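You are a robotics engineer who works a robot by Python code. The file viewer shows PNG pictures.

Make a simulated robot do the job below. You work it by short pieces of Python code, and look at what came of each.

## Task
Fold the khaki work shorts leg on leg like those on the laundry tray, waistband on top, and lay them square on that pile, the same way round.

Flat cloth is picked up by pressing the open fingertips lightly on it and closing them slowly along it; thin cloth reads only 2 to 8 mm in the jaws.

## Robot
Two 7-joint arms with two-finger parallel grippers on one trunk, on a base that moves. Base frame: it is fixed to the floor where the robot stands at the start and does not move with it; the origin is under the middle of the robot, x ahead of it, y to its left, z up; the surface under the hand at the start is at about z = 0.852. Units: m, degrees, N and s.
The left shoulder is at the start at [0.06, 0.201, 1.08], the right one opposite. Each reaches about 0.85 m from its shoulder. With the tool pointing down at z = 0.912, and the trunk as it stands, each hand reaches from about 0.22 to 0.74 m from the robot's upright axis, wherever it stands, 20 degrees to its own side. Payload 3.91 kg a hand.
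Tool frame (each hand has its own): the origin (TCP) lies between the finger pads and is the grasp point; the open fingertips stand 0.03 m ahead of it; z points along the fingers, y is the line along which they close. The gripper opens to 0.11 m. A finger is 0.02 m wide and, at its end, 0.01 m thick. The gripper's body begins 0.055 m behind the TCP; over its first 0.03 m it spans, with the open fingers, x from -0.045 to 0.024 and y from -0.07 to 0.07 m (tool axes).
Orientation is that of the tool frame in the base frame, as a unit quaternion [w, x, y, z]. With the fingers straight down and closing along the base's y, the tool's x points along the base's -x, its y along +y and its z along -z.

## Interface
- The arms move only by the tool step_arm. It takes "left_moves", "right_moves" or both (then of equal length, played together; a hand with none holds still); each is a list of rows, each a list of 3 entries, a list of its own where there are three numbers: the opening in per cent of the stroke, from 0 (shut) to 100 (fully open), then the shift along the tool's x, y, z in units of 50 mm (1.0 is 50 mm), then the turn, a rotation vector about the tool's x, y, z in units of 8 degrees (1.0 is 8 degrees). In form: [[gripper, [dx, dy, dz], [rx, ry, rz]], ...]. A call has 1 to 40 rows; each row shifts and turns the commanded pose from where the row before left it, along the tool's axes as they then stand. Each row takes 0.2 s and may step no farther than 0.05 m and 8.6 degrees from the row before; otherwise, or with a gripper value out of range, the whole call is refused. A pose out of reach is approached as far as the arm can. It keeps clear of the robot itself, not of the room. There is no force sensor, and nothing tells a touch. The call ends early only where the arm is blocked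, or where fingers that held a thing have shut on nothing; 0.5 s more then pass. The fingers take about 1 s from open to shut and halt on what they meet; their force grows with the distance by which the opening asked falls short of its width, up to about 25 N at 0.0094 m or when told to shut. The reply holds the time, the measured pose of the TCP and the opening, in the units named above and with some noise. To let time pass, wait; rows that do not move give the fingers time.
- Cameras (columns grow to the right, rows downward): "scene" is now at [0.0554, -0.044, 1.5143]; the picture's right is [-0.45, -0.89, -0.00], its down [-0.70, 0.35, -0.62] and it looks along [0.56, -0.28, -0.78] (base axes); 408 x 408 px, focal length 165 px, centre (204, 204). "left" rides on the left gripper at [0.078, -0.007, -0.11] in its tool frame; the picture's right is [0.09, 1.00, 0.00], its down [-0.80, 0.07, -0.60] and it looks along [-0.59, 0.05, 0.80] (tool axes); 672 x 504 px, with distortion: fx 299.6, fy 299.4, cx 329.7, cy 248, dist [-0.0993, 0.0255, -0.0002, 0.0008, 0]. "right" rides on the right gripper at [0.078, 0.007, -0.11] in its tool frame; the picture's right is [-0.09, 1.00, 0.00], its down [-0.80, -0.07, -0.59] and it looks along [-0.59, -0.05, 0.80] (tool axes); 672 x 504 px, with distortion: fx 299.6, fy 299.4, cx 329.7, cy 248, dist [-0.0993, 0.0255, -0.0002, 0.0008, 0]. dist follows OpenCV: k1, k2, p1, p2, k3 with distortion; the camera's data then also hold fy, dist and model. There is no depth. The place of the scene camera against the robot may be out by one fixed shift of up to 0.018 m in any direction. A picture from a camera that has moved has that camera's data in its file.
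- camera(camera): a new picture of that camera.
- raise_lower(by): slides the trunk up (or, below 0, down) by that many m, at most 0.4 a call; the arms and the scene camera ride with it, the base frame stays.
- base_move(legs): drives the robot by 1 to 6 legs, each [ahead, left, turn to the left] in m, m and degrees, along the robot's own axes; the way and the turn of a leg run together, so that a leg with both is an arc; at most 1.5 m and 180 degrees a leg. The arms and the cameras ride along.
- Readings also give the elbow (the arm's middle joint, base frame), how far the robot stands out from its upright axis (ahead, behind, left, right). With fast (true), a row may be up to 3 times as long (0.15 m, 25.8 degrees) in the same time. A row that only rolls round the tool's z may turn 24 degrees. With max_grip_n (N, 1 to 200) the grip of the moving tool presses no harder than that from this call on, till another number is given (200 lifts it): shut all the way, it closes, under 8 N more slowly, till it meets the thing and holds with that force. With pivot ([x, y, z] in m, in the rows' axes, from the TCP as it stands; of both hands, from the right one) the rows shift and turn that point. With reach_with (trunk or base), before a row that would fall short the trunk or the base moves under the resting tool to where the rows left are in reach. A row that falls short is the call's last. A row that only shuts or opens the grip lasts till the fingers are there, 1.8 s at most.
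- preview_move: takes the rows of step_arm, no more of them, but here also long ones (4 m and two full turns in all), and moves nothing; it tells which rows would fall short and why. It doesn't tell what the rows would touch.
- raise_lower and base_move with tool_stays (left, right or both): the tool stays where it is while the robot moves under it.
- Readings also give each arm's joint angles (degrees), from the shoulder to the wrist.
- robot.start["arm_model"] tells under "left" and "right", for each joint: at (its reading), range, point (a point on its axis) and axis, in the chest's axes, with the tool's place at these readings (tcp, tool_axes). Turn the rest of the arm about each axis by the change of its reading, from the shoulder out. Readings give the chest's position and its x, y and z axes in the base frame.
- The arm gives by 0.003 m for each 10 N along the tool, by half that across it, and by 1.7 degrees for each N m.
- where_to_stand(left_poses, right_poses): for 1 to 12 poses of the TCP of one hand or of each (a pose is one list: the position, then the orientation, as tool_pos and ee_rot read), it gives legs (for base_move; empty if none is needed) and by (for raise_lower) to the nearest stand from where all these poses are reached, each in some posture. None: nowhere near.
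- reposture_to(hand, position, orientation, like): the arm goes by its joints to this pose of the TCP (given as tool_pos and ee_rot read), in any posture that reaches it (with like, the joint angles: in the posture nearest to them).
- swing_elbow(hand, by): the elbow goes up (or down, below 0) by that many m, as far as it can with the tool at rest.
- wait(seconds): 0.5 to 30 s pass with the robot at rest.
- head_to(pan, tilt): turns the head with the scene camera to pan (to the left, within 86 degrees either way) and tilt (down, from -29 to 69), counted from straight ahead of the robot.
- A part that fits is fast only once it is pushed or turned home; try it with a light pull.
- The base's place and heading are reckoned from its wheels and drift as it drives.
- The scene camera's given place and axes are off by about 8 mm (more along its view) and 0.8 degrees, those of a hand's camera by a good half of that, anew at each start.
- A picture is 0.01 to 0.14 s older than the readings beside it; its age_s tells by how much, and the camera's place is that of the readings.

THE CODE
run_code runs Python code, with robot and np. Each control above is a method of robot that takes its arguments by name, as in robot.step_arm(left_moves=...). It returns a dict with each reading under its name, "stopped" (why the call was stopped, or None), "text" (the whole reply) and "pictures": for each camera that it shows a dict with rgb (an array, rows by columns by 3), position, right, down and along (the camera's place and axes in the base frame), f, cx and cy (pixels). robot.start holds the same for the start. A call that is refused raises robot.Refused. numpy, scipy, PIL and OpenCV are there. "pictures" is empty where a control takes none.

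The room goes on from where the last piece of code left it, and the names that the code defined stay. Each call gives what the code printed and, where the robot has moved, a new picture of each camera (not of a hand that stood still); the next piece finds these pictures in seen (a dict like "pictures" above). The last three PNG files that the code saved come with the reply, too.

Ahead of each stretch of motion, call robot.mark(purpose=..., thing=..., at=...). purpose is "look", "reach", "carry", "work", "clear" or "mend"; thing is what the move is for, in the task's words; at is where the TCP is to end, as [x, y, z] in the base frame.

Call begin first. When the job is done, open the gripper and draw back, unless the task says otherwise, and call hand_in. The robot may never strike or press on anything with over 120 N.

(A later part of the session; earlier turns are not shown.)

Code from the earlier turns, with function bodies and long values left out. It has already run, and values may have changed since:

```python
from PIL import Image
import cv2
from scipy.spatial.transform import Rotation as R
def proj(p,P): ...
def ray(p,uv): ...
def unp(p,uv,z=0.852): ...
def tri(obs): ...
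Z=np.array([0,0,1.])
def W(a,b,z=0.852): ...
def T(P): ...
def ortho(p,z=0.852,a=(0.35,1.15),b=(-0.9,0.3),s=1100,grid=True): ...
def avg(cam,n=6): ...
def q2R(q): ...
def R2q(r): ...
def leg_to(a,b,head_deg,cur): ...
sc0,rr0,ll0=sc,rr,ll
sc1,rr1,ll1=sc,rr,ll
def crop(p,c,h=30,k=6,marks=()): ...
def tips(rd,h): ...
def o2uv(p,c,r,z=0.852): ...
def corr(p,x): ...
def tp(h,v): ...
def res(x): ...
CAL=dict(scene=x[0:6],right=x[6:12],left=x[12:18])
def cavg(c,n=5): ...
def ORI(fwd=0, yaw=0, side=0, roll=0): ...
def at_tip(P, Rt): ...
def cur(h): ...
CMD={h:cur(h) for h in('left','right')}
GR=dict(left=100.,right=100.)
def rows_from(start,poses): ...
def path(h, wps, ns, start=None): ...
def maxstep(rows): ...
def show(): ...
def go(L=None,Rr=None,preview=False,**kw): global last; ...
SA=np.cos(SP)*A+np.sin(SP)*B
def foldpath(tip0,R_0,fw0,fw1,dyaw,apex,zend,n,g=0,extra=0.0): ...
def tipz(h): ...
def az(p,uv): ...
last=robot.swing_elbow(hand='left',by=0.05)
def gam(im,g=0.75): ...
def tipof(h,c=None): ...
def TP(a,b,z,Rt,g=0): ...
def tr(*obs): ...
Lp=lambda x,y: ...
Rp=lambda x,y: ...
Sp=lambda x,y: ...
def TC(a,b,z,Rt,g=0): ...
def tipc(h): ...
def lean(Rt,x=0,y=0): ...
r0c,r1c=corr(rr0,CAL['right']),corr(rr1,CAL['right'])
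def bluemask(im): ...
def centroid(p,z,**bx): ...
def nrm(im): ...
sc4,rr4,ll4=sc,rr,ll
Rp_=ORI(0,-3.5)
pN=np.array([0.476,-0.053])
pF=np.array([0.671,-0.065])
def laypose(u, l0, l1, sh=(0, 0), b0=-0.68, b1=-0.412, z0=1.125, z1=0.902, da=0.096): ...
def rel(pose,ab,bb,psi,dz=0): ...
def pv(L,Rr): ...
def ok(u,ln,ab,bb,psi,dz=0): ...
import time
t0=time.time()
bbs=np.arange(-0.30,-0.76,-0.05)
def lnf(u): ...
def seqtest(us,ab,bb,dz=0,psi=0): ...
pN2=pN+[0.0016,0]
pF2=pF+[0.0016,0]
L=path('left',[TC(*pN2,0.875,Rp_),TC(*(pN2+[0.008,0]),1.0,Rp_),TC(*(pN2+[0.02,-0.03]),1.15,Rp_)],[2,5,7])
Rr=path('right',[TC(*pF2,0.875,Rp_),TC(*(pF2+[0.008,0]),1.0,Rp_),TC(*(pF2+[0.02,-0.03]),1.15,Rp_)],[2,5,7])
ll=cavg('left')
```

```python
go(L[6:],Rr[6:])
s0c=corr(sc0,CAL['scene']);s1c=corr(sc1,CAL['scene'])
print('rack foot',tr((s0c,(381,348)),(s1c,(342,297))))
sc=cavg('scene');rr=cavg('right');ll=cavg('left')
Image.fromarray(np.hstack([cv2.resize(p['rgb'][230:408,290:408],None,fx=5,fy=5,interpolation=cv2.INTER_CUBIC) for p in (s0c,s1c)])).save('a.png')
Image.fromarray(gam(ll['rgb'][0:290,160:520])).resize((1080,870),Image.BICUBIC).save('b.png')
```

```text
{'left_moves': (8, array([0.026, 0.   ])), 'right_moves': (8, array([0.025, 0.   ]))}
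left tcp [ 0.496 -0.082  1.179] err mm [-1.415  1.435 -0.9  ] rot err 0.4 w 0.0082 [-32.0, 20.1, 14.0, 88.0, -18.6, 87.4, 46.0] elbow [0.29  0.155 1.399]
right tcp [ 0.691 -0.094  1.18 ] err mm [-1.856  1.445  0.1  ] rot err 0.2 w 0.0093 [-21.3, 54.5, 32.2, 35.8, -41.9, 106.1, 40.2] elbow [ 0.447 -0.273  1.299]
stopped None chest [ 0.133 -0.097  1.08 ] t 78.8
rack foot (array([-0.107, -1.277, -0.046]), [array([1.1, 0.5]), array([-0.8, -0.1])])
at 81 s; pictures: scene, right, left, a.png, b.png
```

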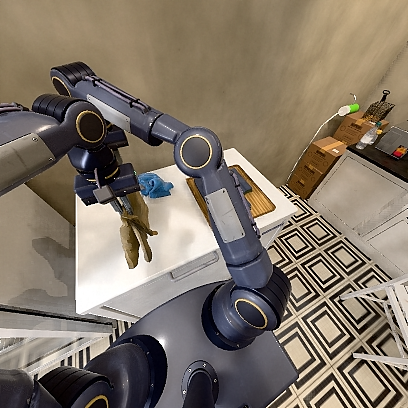

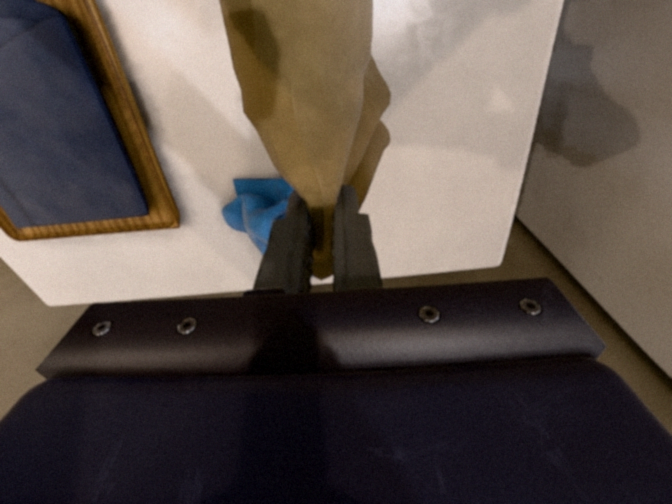

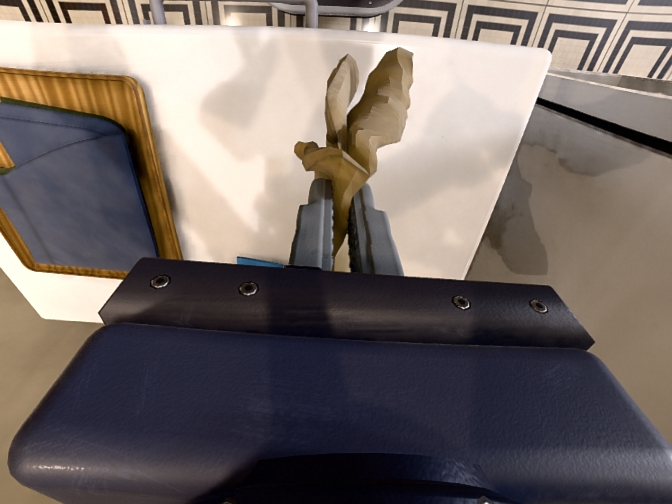

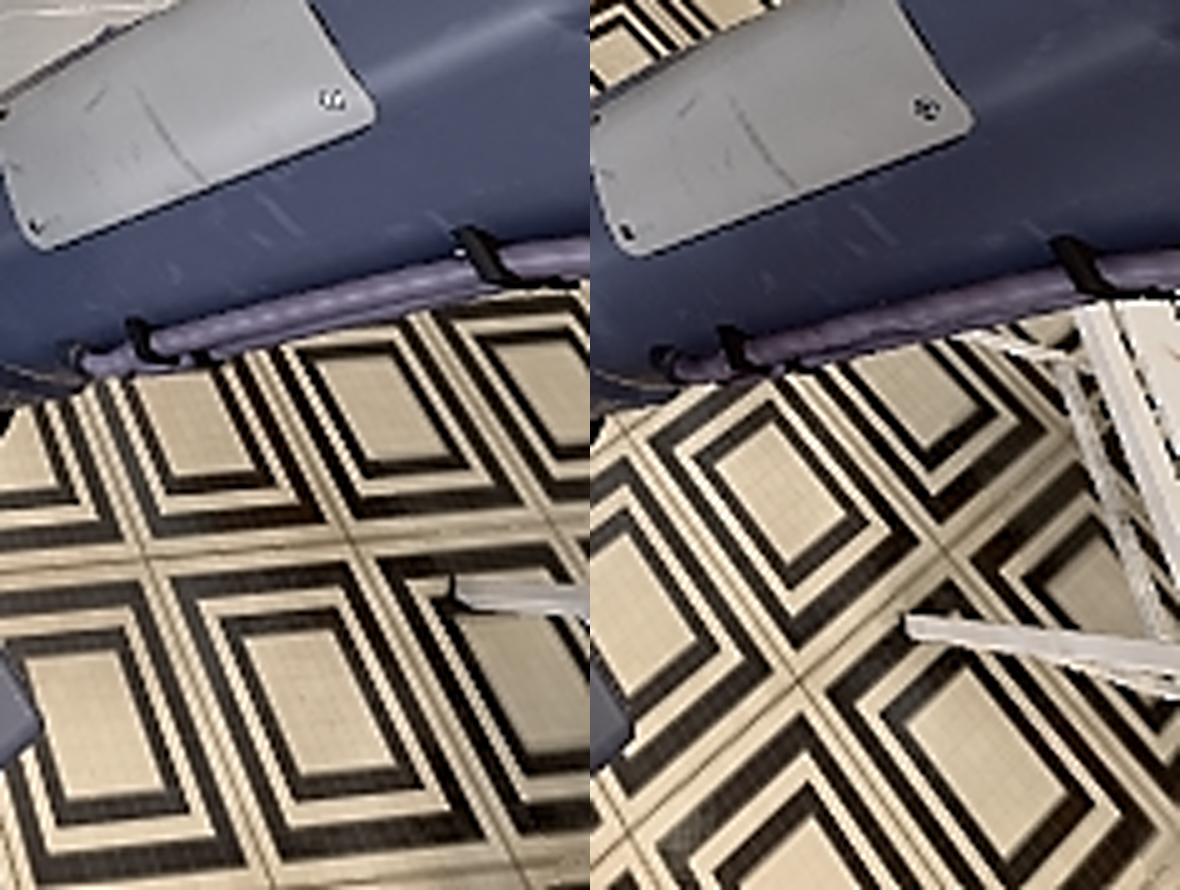

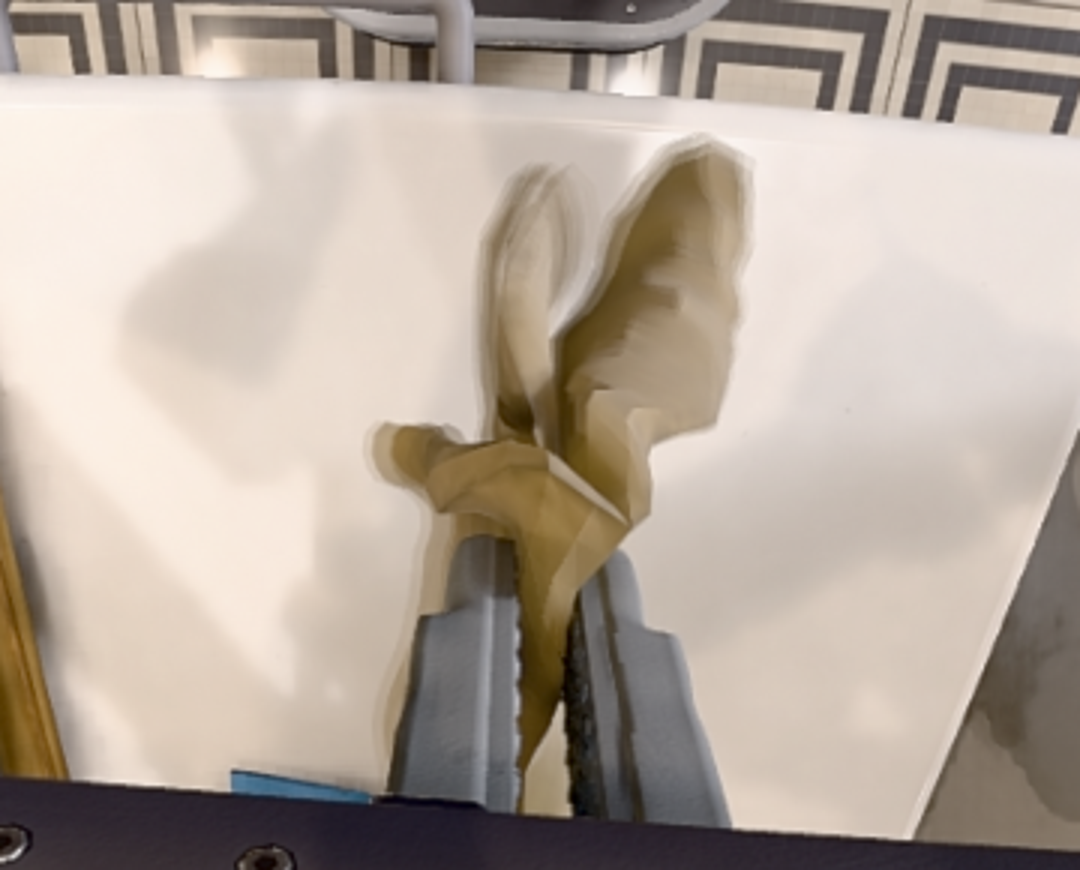

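```python
time.sleep(1.5)
sc=cavg('scene',4);rr=cavg('right',4);ll=cavg('left',4)
sc5,rr5,ll5=sc,rr,ll
Image.fromarray(np.hstack([crop(sc,(138,228),50,8),crop(ll,(355,105),80,5)])).save('a.png')
Image.fromarray(np.hstack([gam(ortho(p,z=0.885,a=(0.42,0.86),b=(-0.72,-0.32),s=1700)) for p in (ll,rr)])).save('b.png')
```

```text
at 84 s; pictures: a.png, b.png
```

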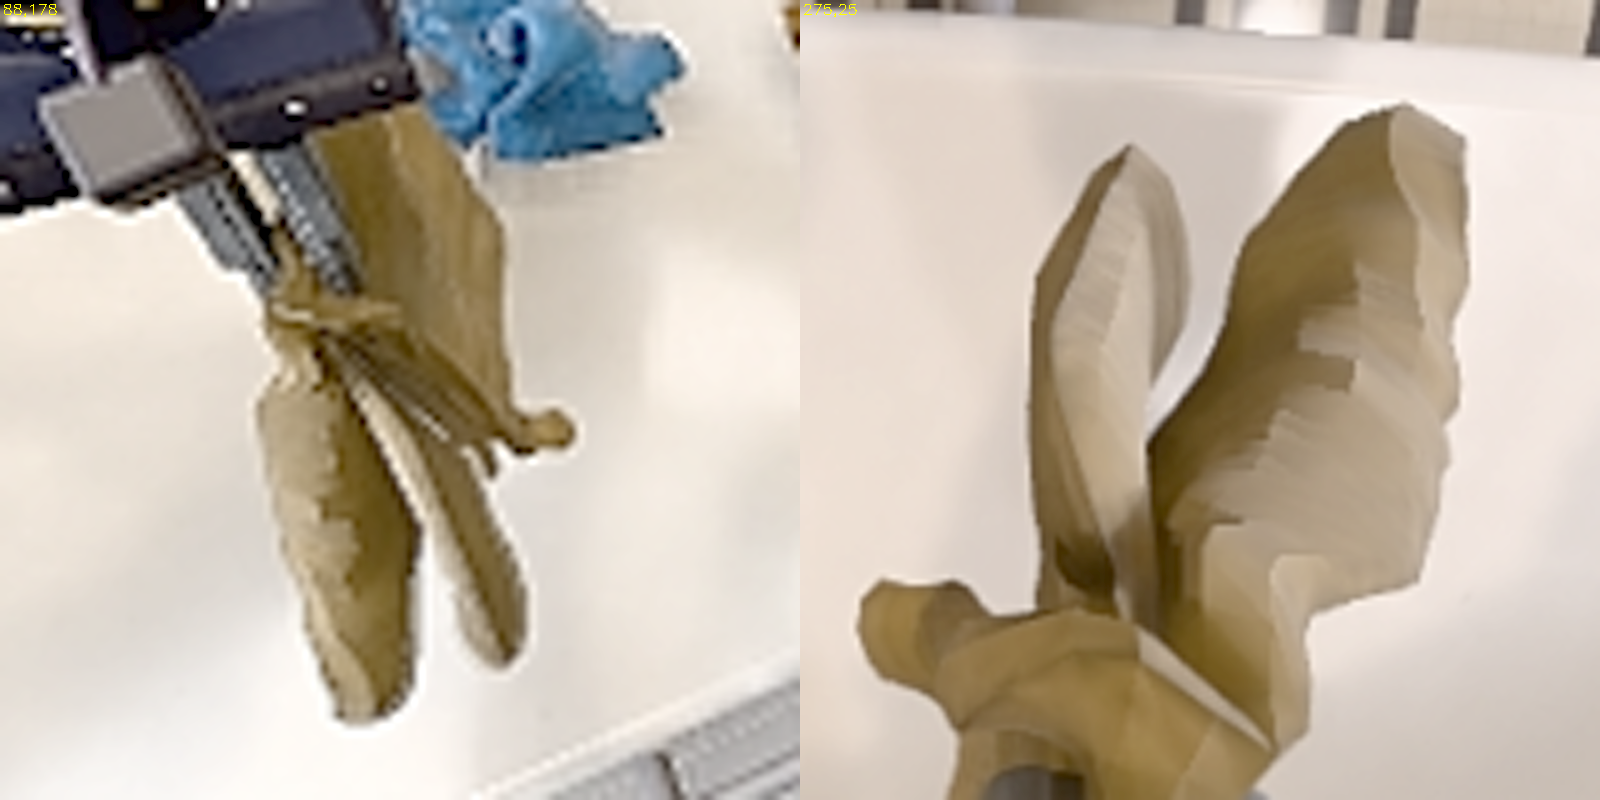

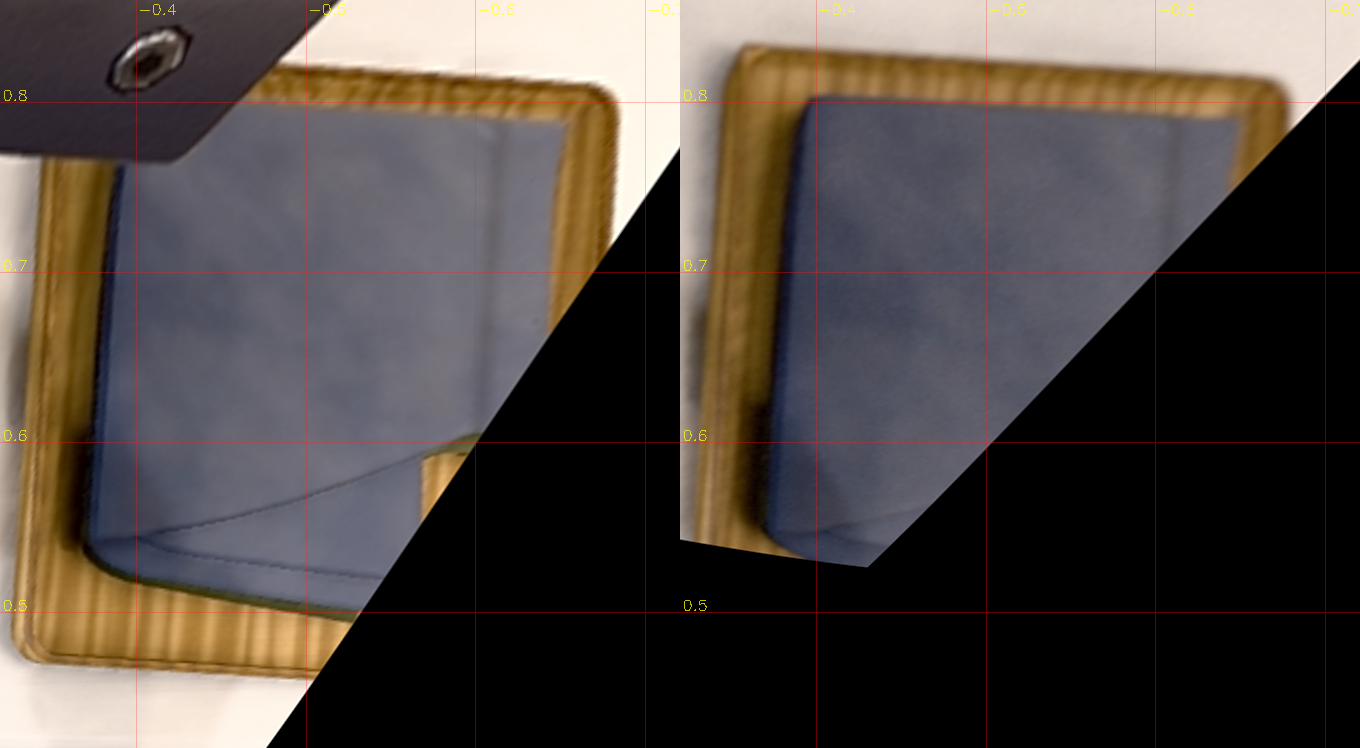

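```python
Sq=lambda x,y:(88+x/8-.5,178+y/8-.5);Lq=lambda x,y:(275+(x-800)/5-.5,25+y/5-.5)
print('tips',tipc('left'),tipc('right'))
print('outer leg hem corner',tr((sc,Sq(360,720)),(ll,Lq(1405,105))))
print('inner leg hem corner',tr((sc,Sq(502,668)),(ll,Lq(1131,146))))
print('waist corner',tr((sc,Sq(570,430)),(ll,Lq(865,610))))
def o2(p,c,r,z,a1,b1,s): return proj(p,W(a1-(r+.5)/s,b1-(c+.5)/s,z))
print('pile far right',tr((ll,o2(ll,566,124,.885,.86,-.32,1700)),(rr,o2(rr,1241-680,120,.885,.86,-.32,1700)),(s1c,o2uv(sc1,1080,349)),(r0c,o2uv(rr0,1106,349))))
print('pile near left top',tr((ll,o2(ll,135,537,.885,.86,-.32,1700)),(rr,o2(rr,815-680,536,.885,.86,-.32,1700))))
print('pile far left',tr((rr,o2(rr,812-680,98,.885,.86,-.32,1700)),(s1c,o2uv(sc1,784,327))))
print('tray far right',tr((ll,o2(ll,610,93,.885,.86,-.32,1700)),(rr,o2(rr,1283-680,85,.885,.86,-.32,1700))))
```

```text
tips [ 0.496 -0.082  1.149] [ 0.691 -0.093  1.15 ]
outer leg hem corner (array([ 0.431, -0.028,  0.974]), [array([ 0.7, -0.3]), array([ 2.2, -0.1])])
inner leg hem corner (array([ 0.442, -0.077,  0.94 ]), [array([ 0.2, -0.2]), array([ 0.8, -0.2])])
waist corner (array([ 0.541, -0.137,  0.938]), [array([-0.1,  0.1]), array([-0.2,  0.2])])
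pile far right (array([ 0.791, -0.66 ,  0.879]), [array([ 0.6, -0.3]), array([-0.5, -0.1]), array([ 0.1, -0.3]), array([ 1.1, -0.2])])
pile near left top (array([ 0.544, -0.401,  0.884]), [array([0., 0.]), array([0.1, 0. ])])
pile far left (array([ 0.805, -0.403,  0.88 ]), [array([-0.4,  0.5]), array([-0.1,  0.2])])
tray far right (array([ 0.816, -0.696,  0.872]), [array([ 0.6, -0.2]), array([-0.6,  0.4])])
at 84 s; pictures: none, as the robot has not moved
```

```python
def pair(a,b,z,ln,g=0):
    Rt=R.from_rotvec(-SA*np.radians(ln))*Rp_; mid=W(a,b,z)
    return [(g,mid+s*SA*0.0977-Rt.apply([0,0,0.03]),Rt) for s in(-1,1)]
def pairpath(wps,ns,f=lambda p:p):
    P=[pair(*w) for w in wps]
    return path('left',[f(p[0]) for p in P],ns),path('right',[f(p[1]) for p in P],ns)
for bb,wps in[(-0.66,[(0.60,-0.80,1.145,8),(0.63,-0.85,1.10,20),(0.671,-0.86,1.04,28)]),
              (-0.70,[(0.60,-0.83,1.145,8),(0.64,-0.87,1.09,20),(0.671,-0.90,1.04,28)])]:
    f=lambda p:rel(p,0.145,bb,0)
    L,Rr=pairpath(wps,[6,3,3],f)
    L2=[];R2=[]
    for w in[(0.672,-0.51,0.99,34),(0.675,-0.45,0.935,40),(0.677,-0.417,0.902,42)]:
        p=pair(*w);L2.append(rel(p[0],0.145,-0.36,0));R2.append(rel(p[1],0.145,-0.36,0))
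    print(bb,pv(L+L2,Rr+R2))
```

```text
-0.66 every row is in reach
-0.7 every row is in reach
at 84 s; pictures: scene
```

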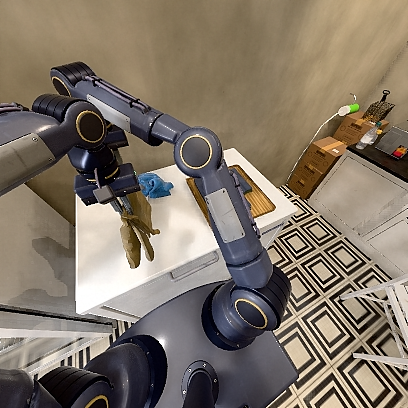

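```python
def drive(ahead,left,turn=0,**kw):
    global last
    x0,y0,h0=last['robot x, y, heading']
    last=robot.base_move(legs=[[ahead,left,turn]],**kw)
    x1,y1,h1=last['robot x, y, heading'];Rz=R.from_rotvec(Z*np.radians(h1-h0))
    if not kw:
        for h in CMD: CMD[h]=(Rz.apply(CMD[h][0]-[x0,y0,0])+[x1,y1,0],Rz*CMD[h][1])
    print('base',T([x1,y1,0]),h1);show()
robot.mark(purpose='carry',thing='khaki work shorts',at=W(0.55,-0.85,1.07).tolist())
drive(-0.004,-0.56)
L,Rr=pairpath([(0.595,-0.80,1.148,8),(0.62,-0.85,1.10,20),(0.648,-0.86,1.04,28)],[7,4,4])
go(L,Rr,preview=True)
sc=cavg('scene',3)
```

```text
base [ 0.128 -0.552  0.   ] -22.2
left tcp [ 0.494 -0.536  1.179] err mm [ 0.616  1.288 -0.6  ] rot err 0.7 w 0.0082 [-32.1, 20.1, 14.0, 88.0, -18.6, 87.4, 46.0] elbow [ 0.288 -0.3    1.399]
right tcp [ 0.689 -0.548  1.18 ] err mm [ 0.588  2.129 -0.2  ] rot err 0.2 w 0.0093 [-21.3, 54.5, 32.2, 35.8, -41.9, 106.1, 40.2] elbow [ 0.446 -0.727  1.298]
stopped stopped in leg 1: the robot was blocked; the commanded pose is now the measured one chest [ 0.132 -0.552  1.08 ] t 92.7
{'left_moves': (15, array([0.05, 3.  ])), 'right_moves': (15, array([0.05, 3.  ]))}
left hand would fall short: row 6, 7, 8, 9, 10, 11 (row 6: the arm would meet the other arm; short by 0.023 m and 1.0 degrees; another posture of the arm reaches the last pose; with reach_with the robot looks for a place from which the rows are in reach)
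right hand would fall short: row 10, 11 (row 10: the arm would meet the other arm; short by 0.01 m and 1.0 degrees; another posture of the arm reaches the last pose; with reach_with the robot looks for a place from which the rows are in reach)
at 93 s; pictures: scene, right, left
```

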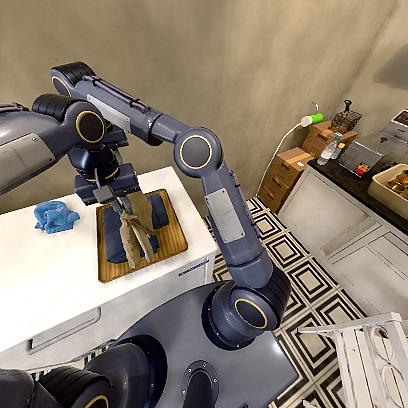

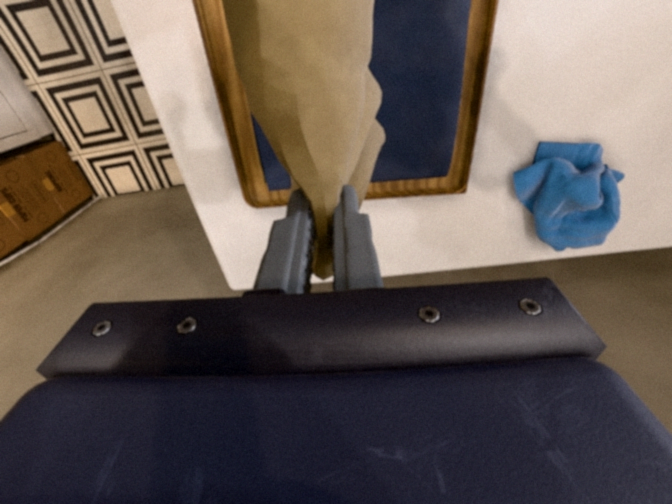

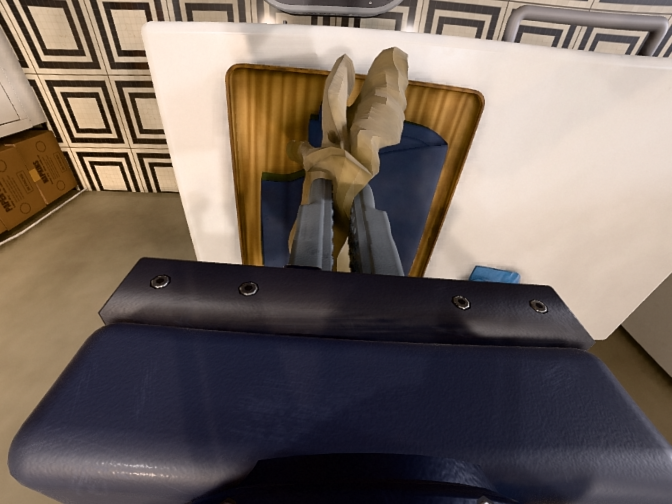

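```python
print(last['text'])
sc=cavg('scene',4);sc6=sc;ll6=cavg('left',4);rr6=cavg('right',4)
Image.fromarray(np.hstack([cv2.resize(p['rgb'][248:408,248:408],None,fx=5,fy=5,interpolation=cv2.INTER_CUBIC) for p in (sc5,sc6)])).save('a.png')
Image.fromarray(np.hstack([ortho(p,z=0.0,a=(-0.7,0.5),b=(-1.7,-0.5),s=600) for p in (sc5,sc6)])).save('b.png')
```

```text
t: 92.7
left_tool_pos: [0.2577, -0.6821, 1.1794]
left_ee_rot: [-0.001, 0.217, 0.976, -0.001]
left_gripper_width: 0.0082
left_joint angles: [-32.1, 20.1, 14.0, 88.0, -18.6, 87.4, 46.0]
left_elbow: [0.155, -0.386, 1.399]
right_tool_pos: [0.434, -0.7661, 1.1798]
right_ee_rot: [0.001, 0.221, 0.975, 0.001]
right_gripper_width: 0.0093
right_joint angles: [-21.3, 54.5, 32.2, 35.8, -41.9, 106.1, 40.2]
right_elbow: [0.141, -0.841, 1.298]
trunk travel left (down, up): [-0.524, 0.066]
robot x, y, heading: [-0.0879, -0.5599, -22.2]
stands out: [0.61, 0.29, 0.33, 0.29]
chest position: [-0.0846, -0.561, 1.0797]
chest axes: [[0.9271, -0.3748, -0.0022], [0.3748, 0.9271, 0.0003], [0.0019, -0.0011, 1.0]]
head pan, tilt: [-27.0, 51.3]
stopped in leg 1: the robot was blocked; the commanded pose is now the measured one
at 97 s; pictures: a.png, b.png
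```

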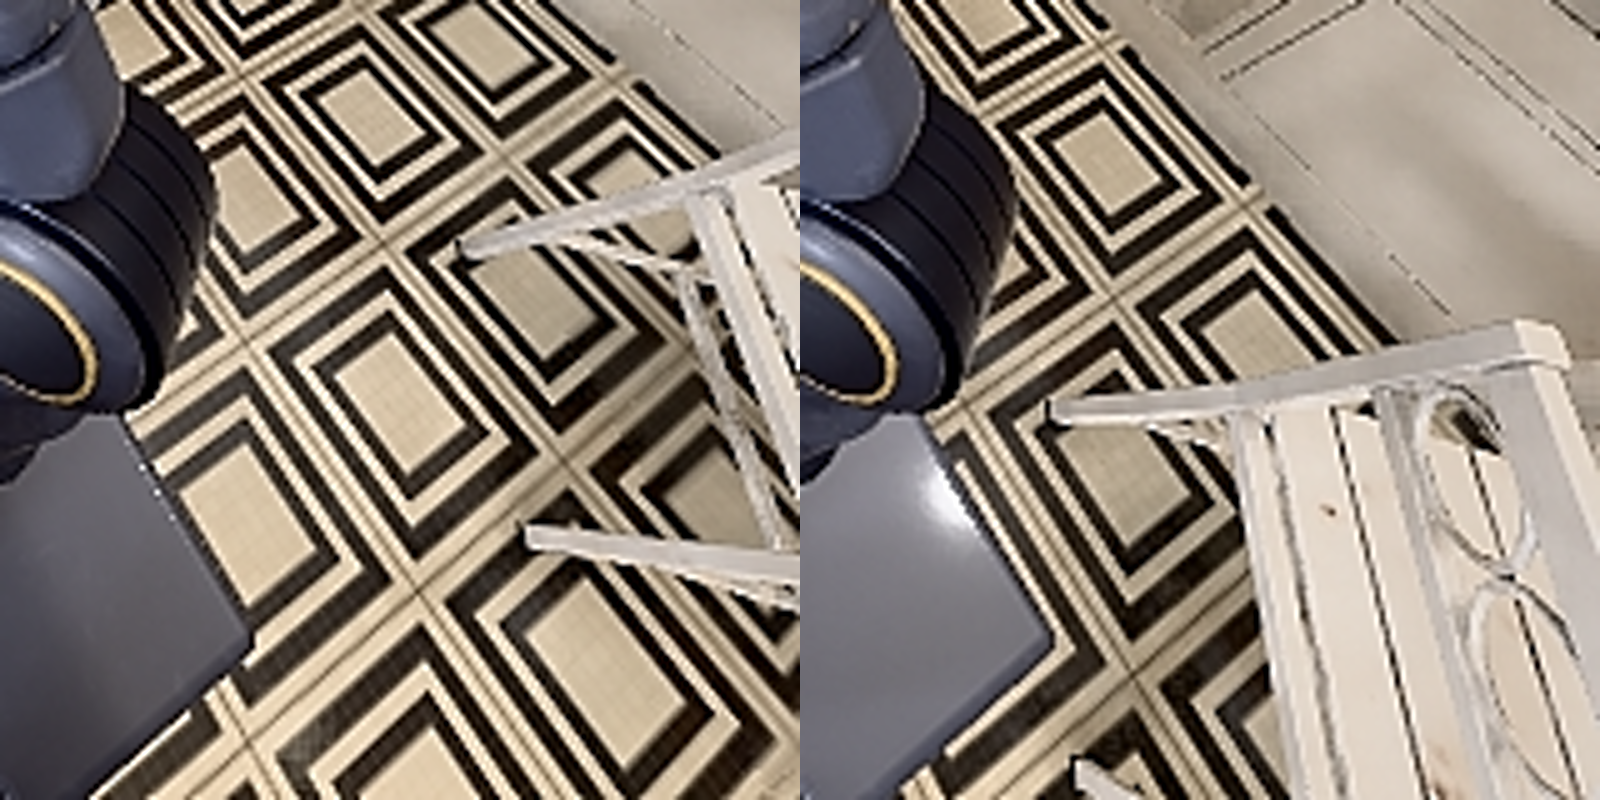

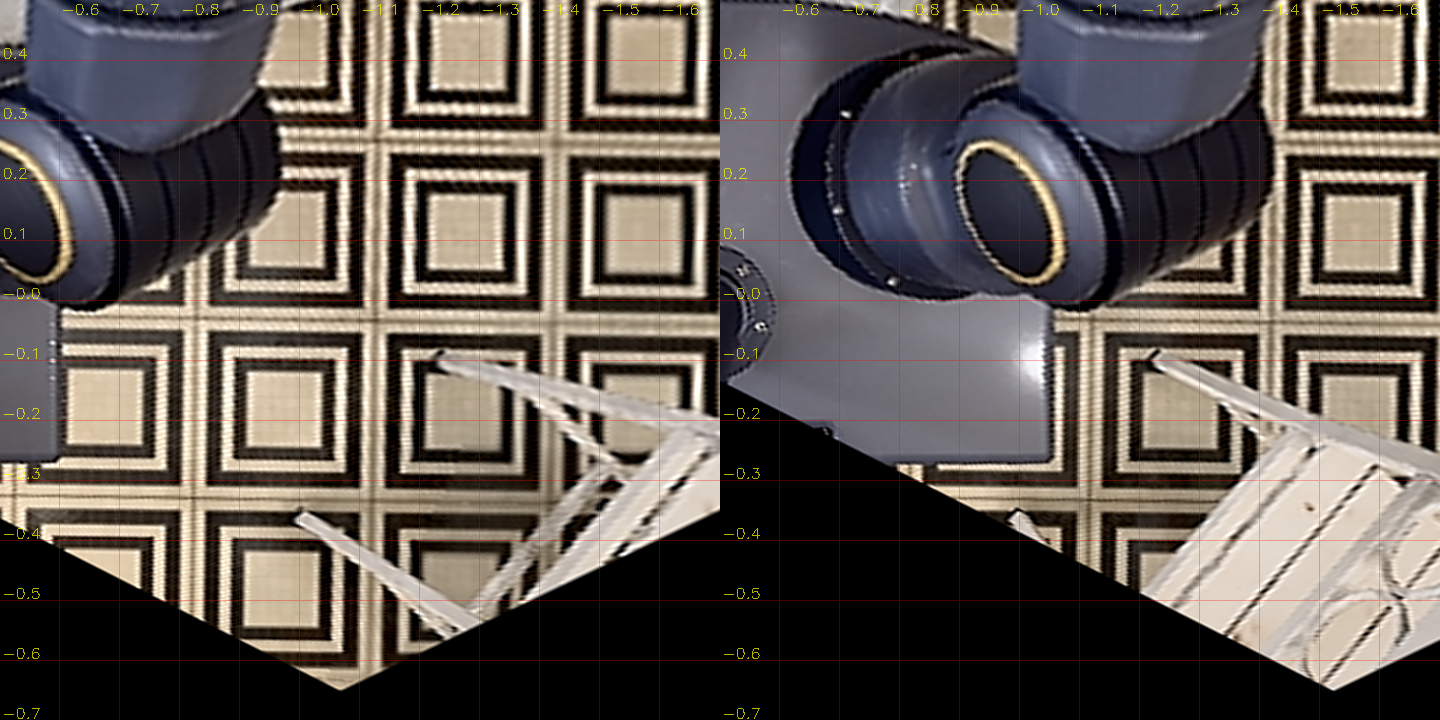

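```python
for h in CMD: CMD[h]=cur(h)
print(tipc('left'),tipc('right'),last['t'])
def rel2(pose,da,db,dz):
    g,P,Rt=pose; return (g,P-W(da,db,dz),Rt)
wA=[(0.615,-0.70,1.145,12),(0.648,-0.775,1.12,24),(0.654,-0.70,1.062,26),(0.659,-0.61,1.035,28)]
for dz in (0.0,0.06):
    L,Rr=pairpath(wA,[5,4,4,4],lambda p:rel2(p,0,0,dz))
    print('A',dz,pv(L,Rr)[:420])
    for db in(0.17,0.195):
        L2=[];R2=[]
        for w in[(0.663,-0.60,1.035,28),(0.666,-0.56,1.02,30),(0.669,-0.51,0.99,34),(0.673,-0.45,0.935,40),(0.675,-0.411,0.90,42)]:
            p=pair(*w);L2.append(rel2(p[0],0.015,db,dz));R2.append(rel2(p[1],0.015,db,dz))
        La,Ra=pairpath([(0.64,-0.70,1.06-dz,22)],[6])
        print('  C',dz,db,pv(La+L2,Ra+R2)[:300])
```

```text
[ 0.494 -0.536  1.149] [ 0.689 -0.548  1.15 ] 92.7
A 0.0 left hand would fall short: row 6, 7, 17 (row 6: the arm would meet the other arm; short by 0.015 m and 2.0 degrees; another posture of the arm reaches the last pose; with reach_with the robot looks for a place from which the rows are in reach)
right hand would fall short: row 6, 7, 17 (row 6: the arm would meet the other arm; short by 0.011 m and 1.0 degrees; another posture of the arm reaches the last pose; with re
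  C 0.0 0.17 right hand would fall short: row 11 (row 11: the arm would meet the other arm; short by 0.026 m and 1.0 degrees; no clear posture reaches the last pose from here; it does with the base 0.1 m ahead and 0.0 to the left; it does with the tool turned by [12.0, -23.0, 14.0] degrees about the base axes; w
  C 0.0 0.195 every row is in reach
A 0.06 every row is in reach
  C 0.06 0.17 right hand would fall short: row 11 (row 11: joint 4 at its end (1 is at the shoulder); short by 0.025 m and 1.0 degrees; no clear posture reaches the last pose from here; it does with the base 0.1 m ahead and 0.0 to the left; it does with the tool turned by [12.0, -23.0, 14.0] degrees about the bas
  C 0.06 0.195 every row is in reach
at 97 s; pictures: scene
```

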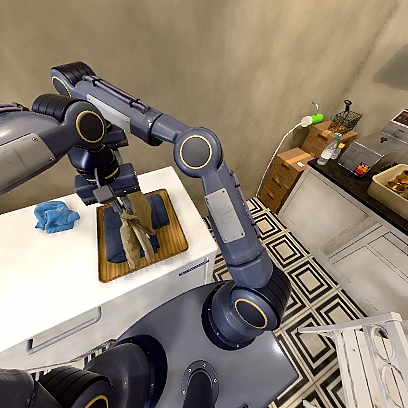

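```python
robot.mark(purpose='carry',thing='khaki work shorts',at=W(0.575,-0.40,0.925).tolist())
z0=last['chest position'][2]
last=robot.raise_lower(by=0.06)
for h in CMD: CMD[h]=(CMD[h][0]+Z*(last['chest position'][2]-z0),CMD[h][1])
show()
L,Rr=pairpath(wA,[6,5,5,5])
t=pv(L,Rr);print(t)
if t.startswith('every'):
    go(L[:11],Rr[:11])
    sc=cavg('scene',2);rr=cavg('right',2);ll=cavg('left',2)
    Image.fromarray(gam(sc['rgb'][150:300,80:240],0.85)).resize((1120,1050),Image.BICUBIC).save('a.png')
```

```text
left tcp [ 0.495 -0.535  1.238] err mm [ 0.775  1.284 -0.8  ] rot err 0.0 w 0.0082 [-32.2, 20.1, 13.7, 88.0, -18.5, 87.3, 45.9] elbow [ 0.288 -0.299  1.459]
right tcp [ 0.69  -0.547  1.239] err mm [ 0.647  0.801 -0.7  ] rot err 0.1 w 0.0093 [-21.3, 54.5, 32.0, 35.9, -41.8, 106.0, 40.2] elbow [ 0.445 -0.726  1.358]
stopped None chest [ 0.132 -0.551  1.139] t 98.7
every row is in reach
{'left_moves': (11, array([0.034, 2.4  ])), 'right_moves': (11, array([0.034, 2.4  ]))}
left tcp [ 0.551 -0.757  1.148] err mm [-0.187  0.289  0.594] rot err 0.3 w 0.0079 [-35.3, 48.4, 18.2, 72.6, -11.7, 58.8, 49.8] elbow [ 0.396 -0.411  1.401]
right tcp [ 0.746 -0.769  1.149] err mm [-0.534  0.172  1.194] rot err 0.3 w 0.009 [-5.5, 52.7, 20.0, 47.3, -56.8, 99.1, 23.5] elbow [ 0.457 -0.799  1.341]
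stopped None chest [ 0.132 -0.552  1.14 ] t 101.5
at 102 s; pictures: scene, right, left, a.png
```

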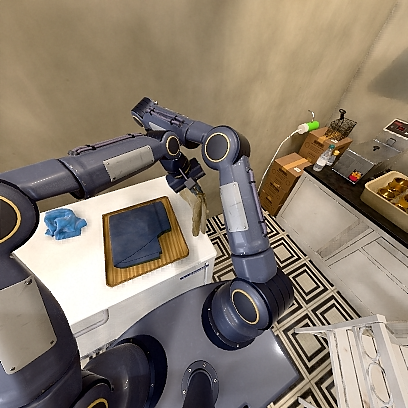

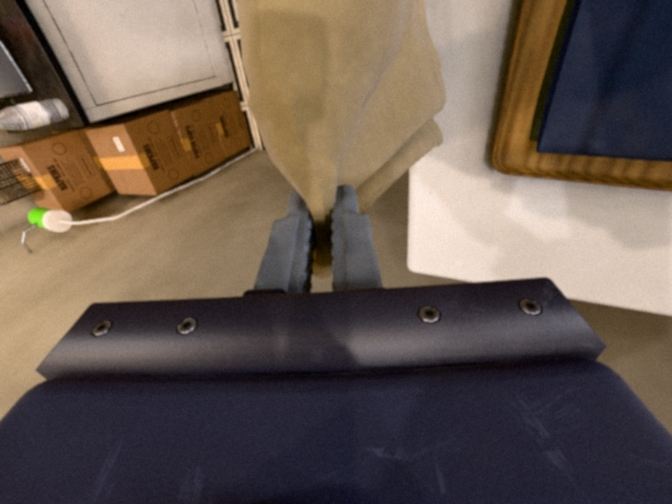

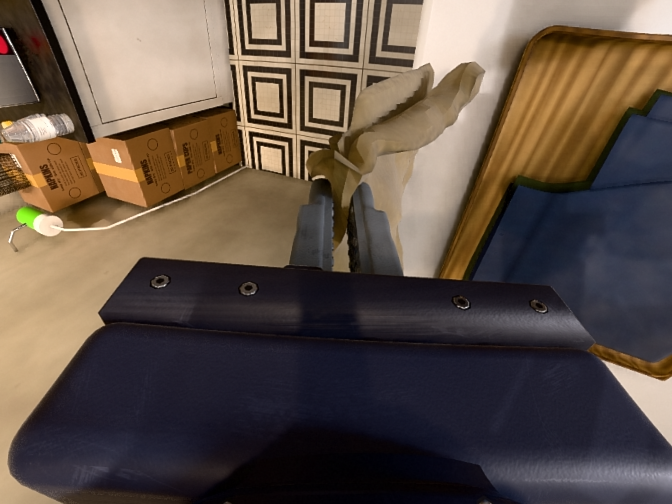

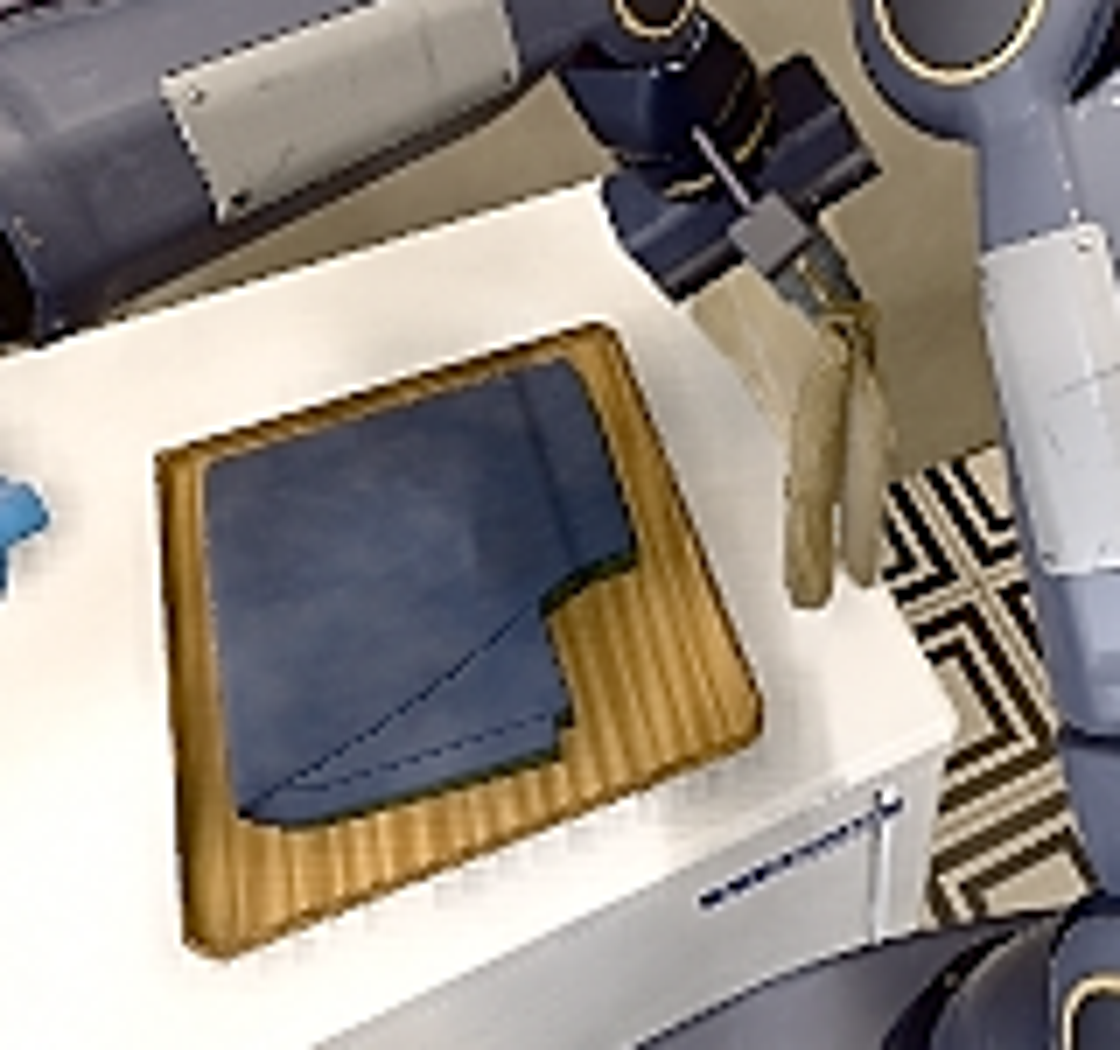

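```python
sc7=cavg('scene',5);ll7=cavg('left',4);rr7=cavg('right',4)
print(tipc('left'),tipc('right'),len(L),len(Rr))
bx=dict(a=(0.42,0.86),b=(-0.74,-0.32),s=1250)
Image.fromarray(np.hstack([gam(ortho(p,z=0.882,**bx),0.85) for p in (sc7,ll7,rr7)])).save('a.png')
Image.fromarray(np.hstack([gam(ortho(p,z=0.882,**bx),0.85) for p in (s1c,ll5,rr5)])).save('b.png')
```

```text
[ 0.55  -0.769  1.121] [ 0.745 -0.781  1.121] 21 21
at 106 s; pictures: a.png, b.png
```

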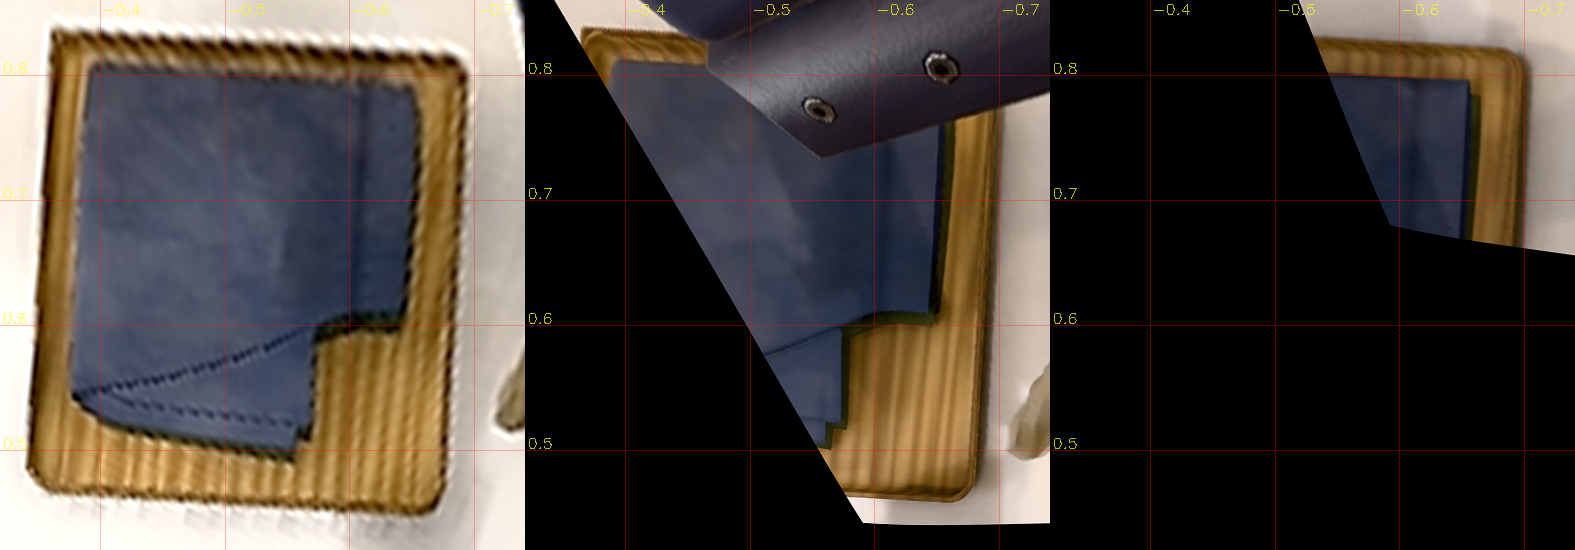

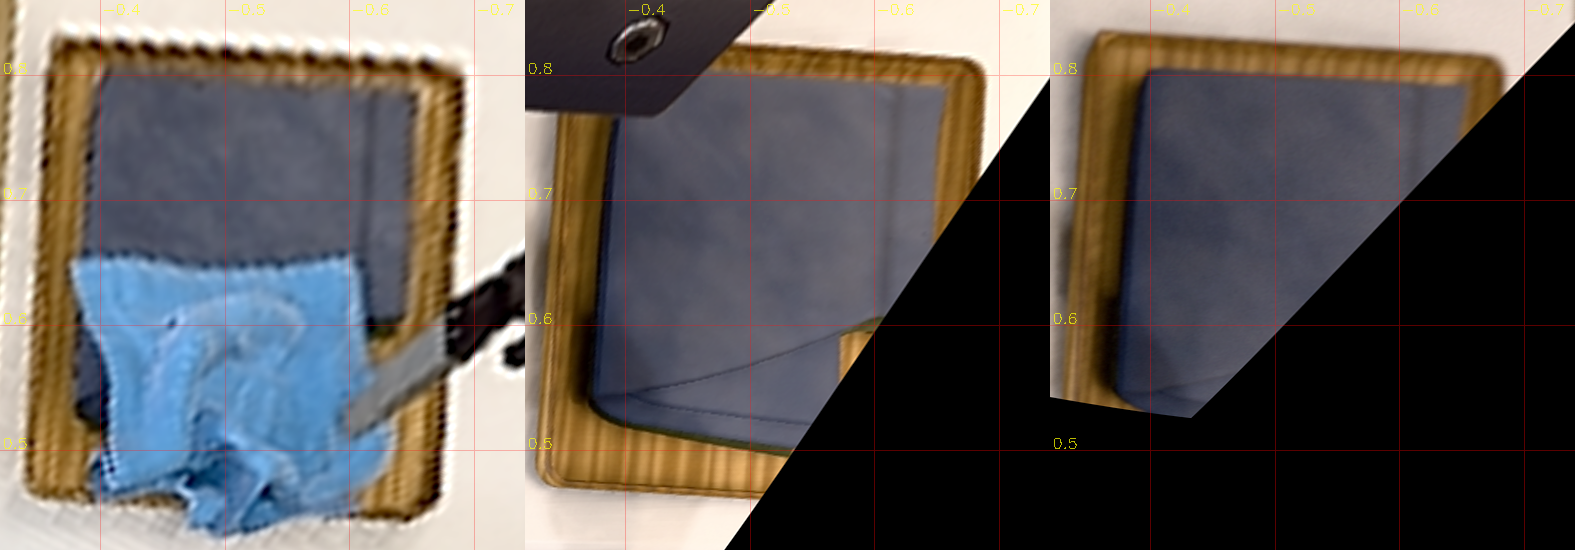

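```python
robot.mark(purpose='carry',thing='khaki work shorts',at=W(0.577,-0.385,0.925).tolist())
go(L[11:],Rr[11:])
sc=cavg('scene',3);rr=cavg('right',3);ll=cavg('left',3)
Image.fromarray(gam(sc['rgb'][170:300,90:230],0.85)).resize((1120,1040),Image.BICUBIC).save('a.png')
Image.fromarray(gam(ll['rgb'][0:300,130:600])).resize((1410,900),Image.BICUBIC).save('b.png')
```

```text
{'left_moves': (10, array([0.024, 0.4  ])), 'right_moves': (10, array([0.024, 0.4  ]))}
left tcp [ 0.562 -0.588  1.062] err mm [-0.26   1.485  0.212] rot err 0.3 w 0.0079 [-7.9, 37.5, 22.5, 100.7, -9.0, 42.3, 29.3] elbow [ 0.393 -0.284  1.401]
right tcp [ 0.757 -0.601  1.063] err mm [-0.159  0.795  1.512] rot err 0.2 w 0.0089 [-21.1, 75.7, 18.1, 28.3, -58.6, 103.5, 33.4] elbow [ 0.495 -0.67   1.258]
stopped None chest [ 0.132 -0.551  1.139] t 109.4
at 110 s; pictures: scene, right, left, a.png, b.png
```

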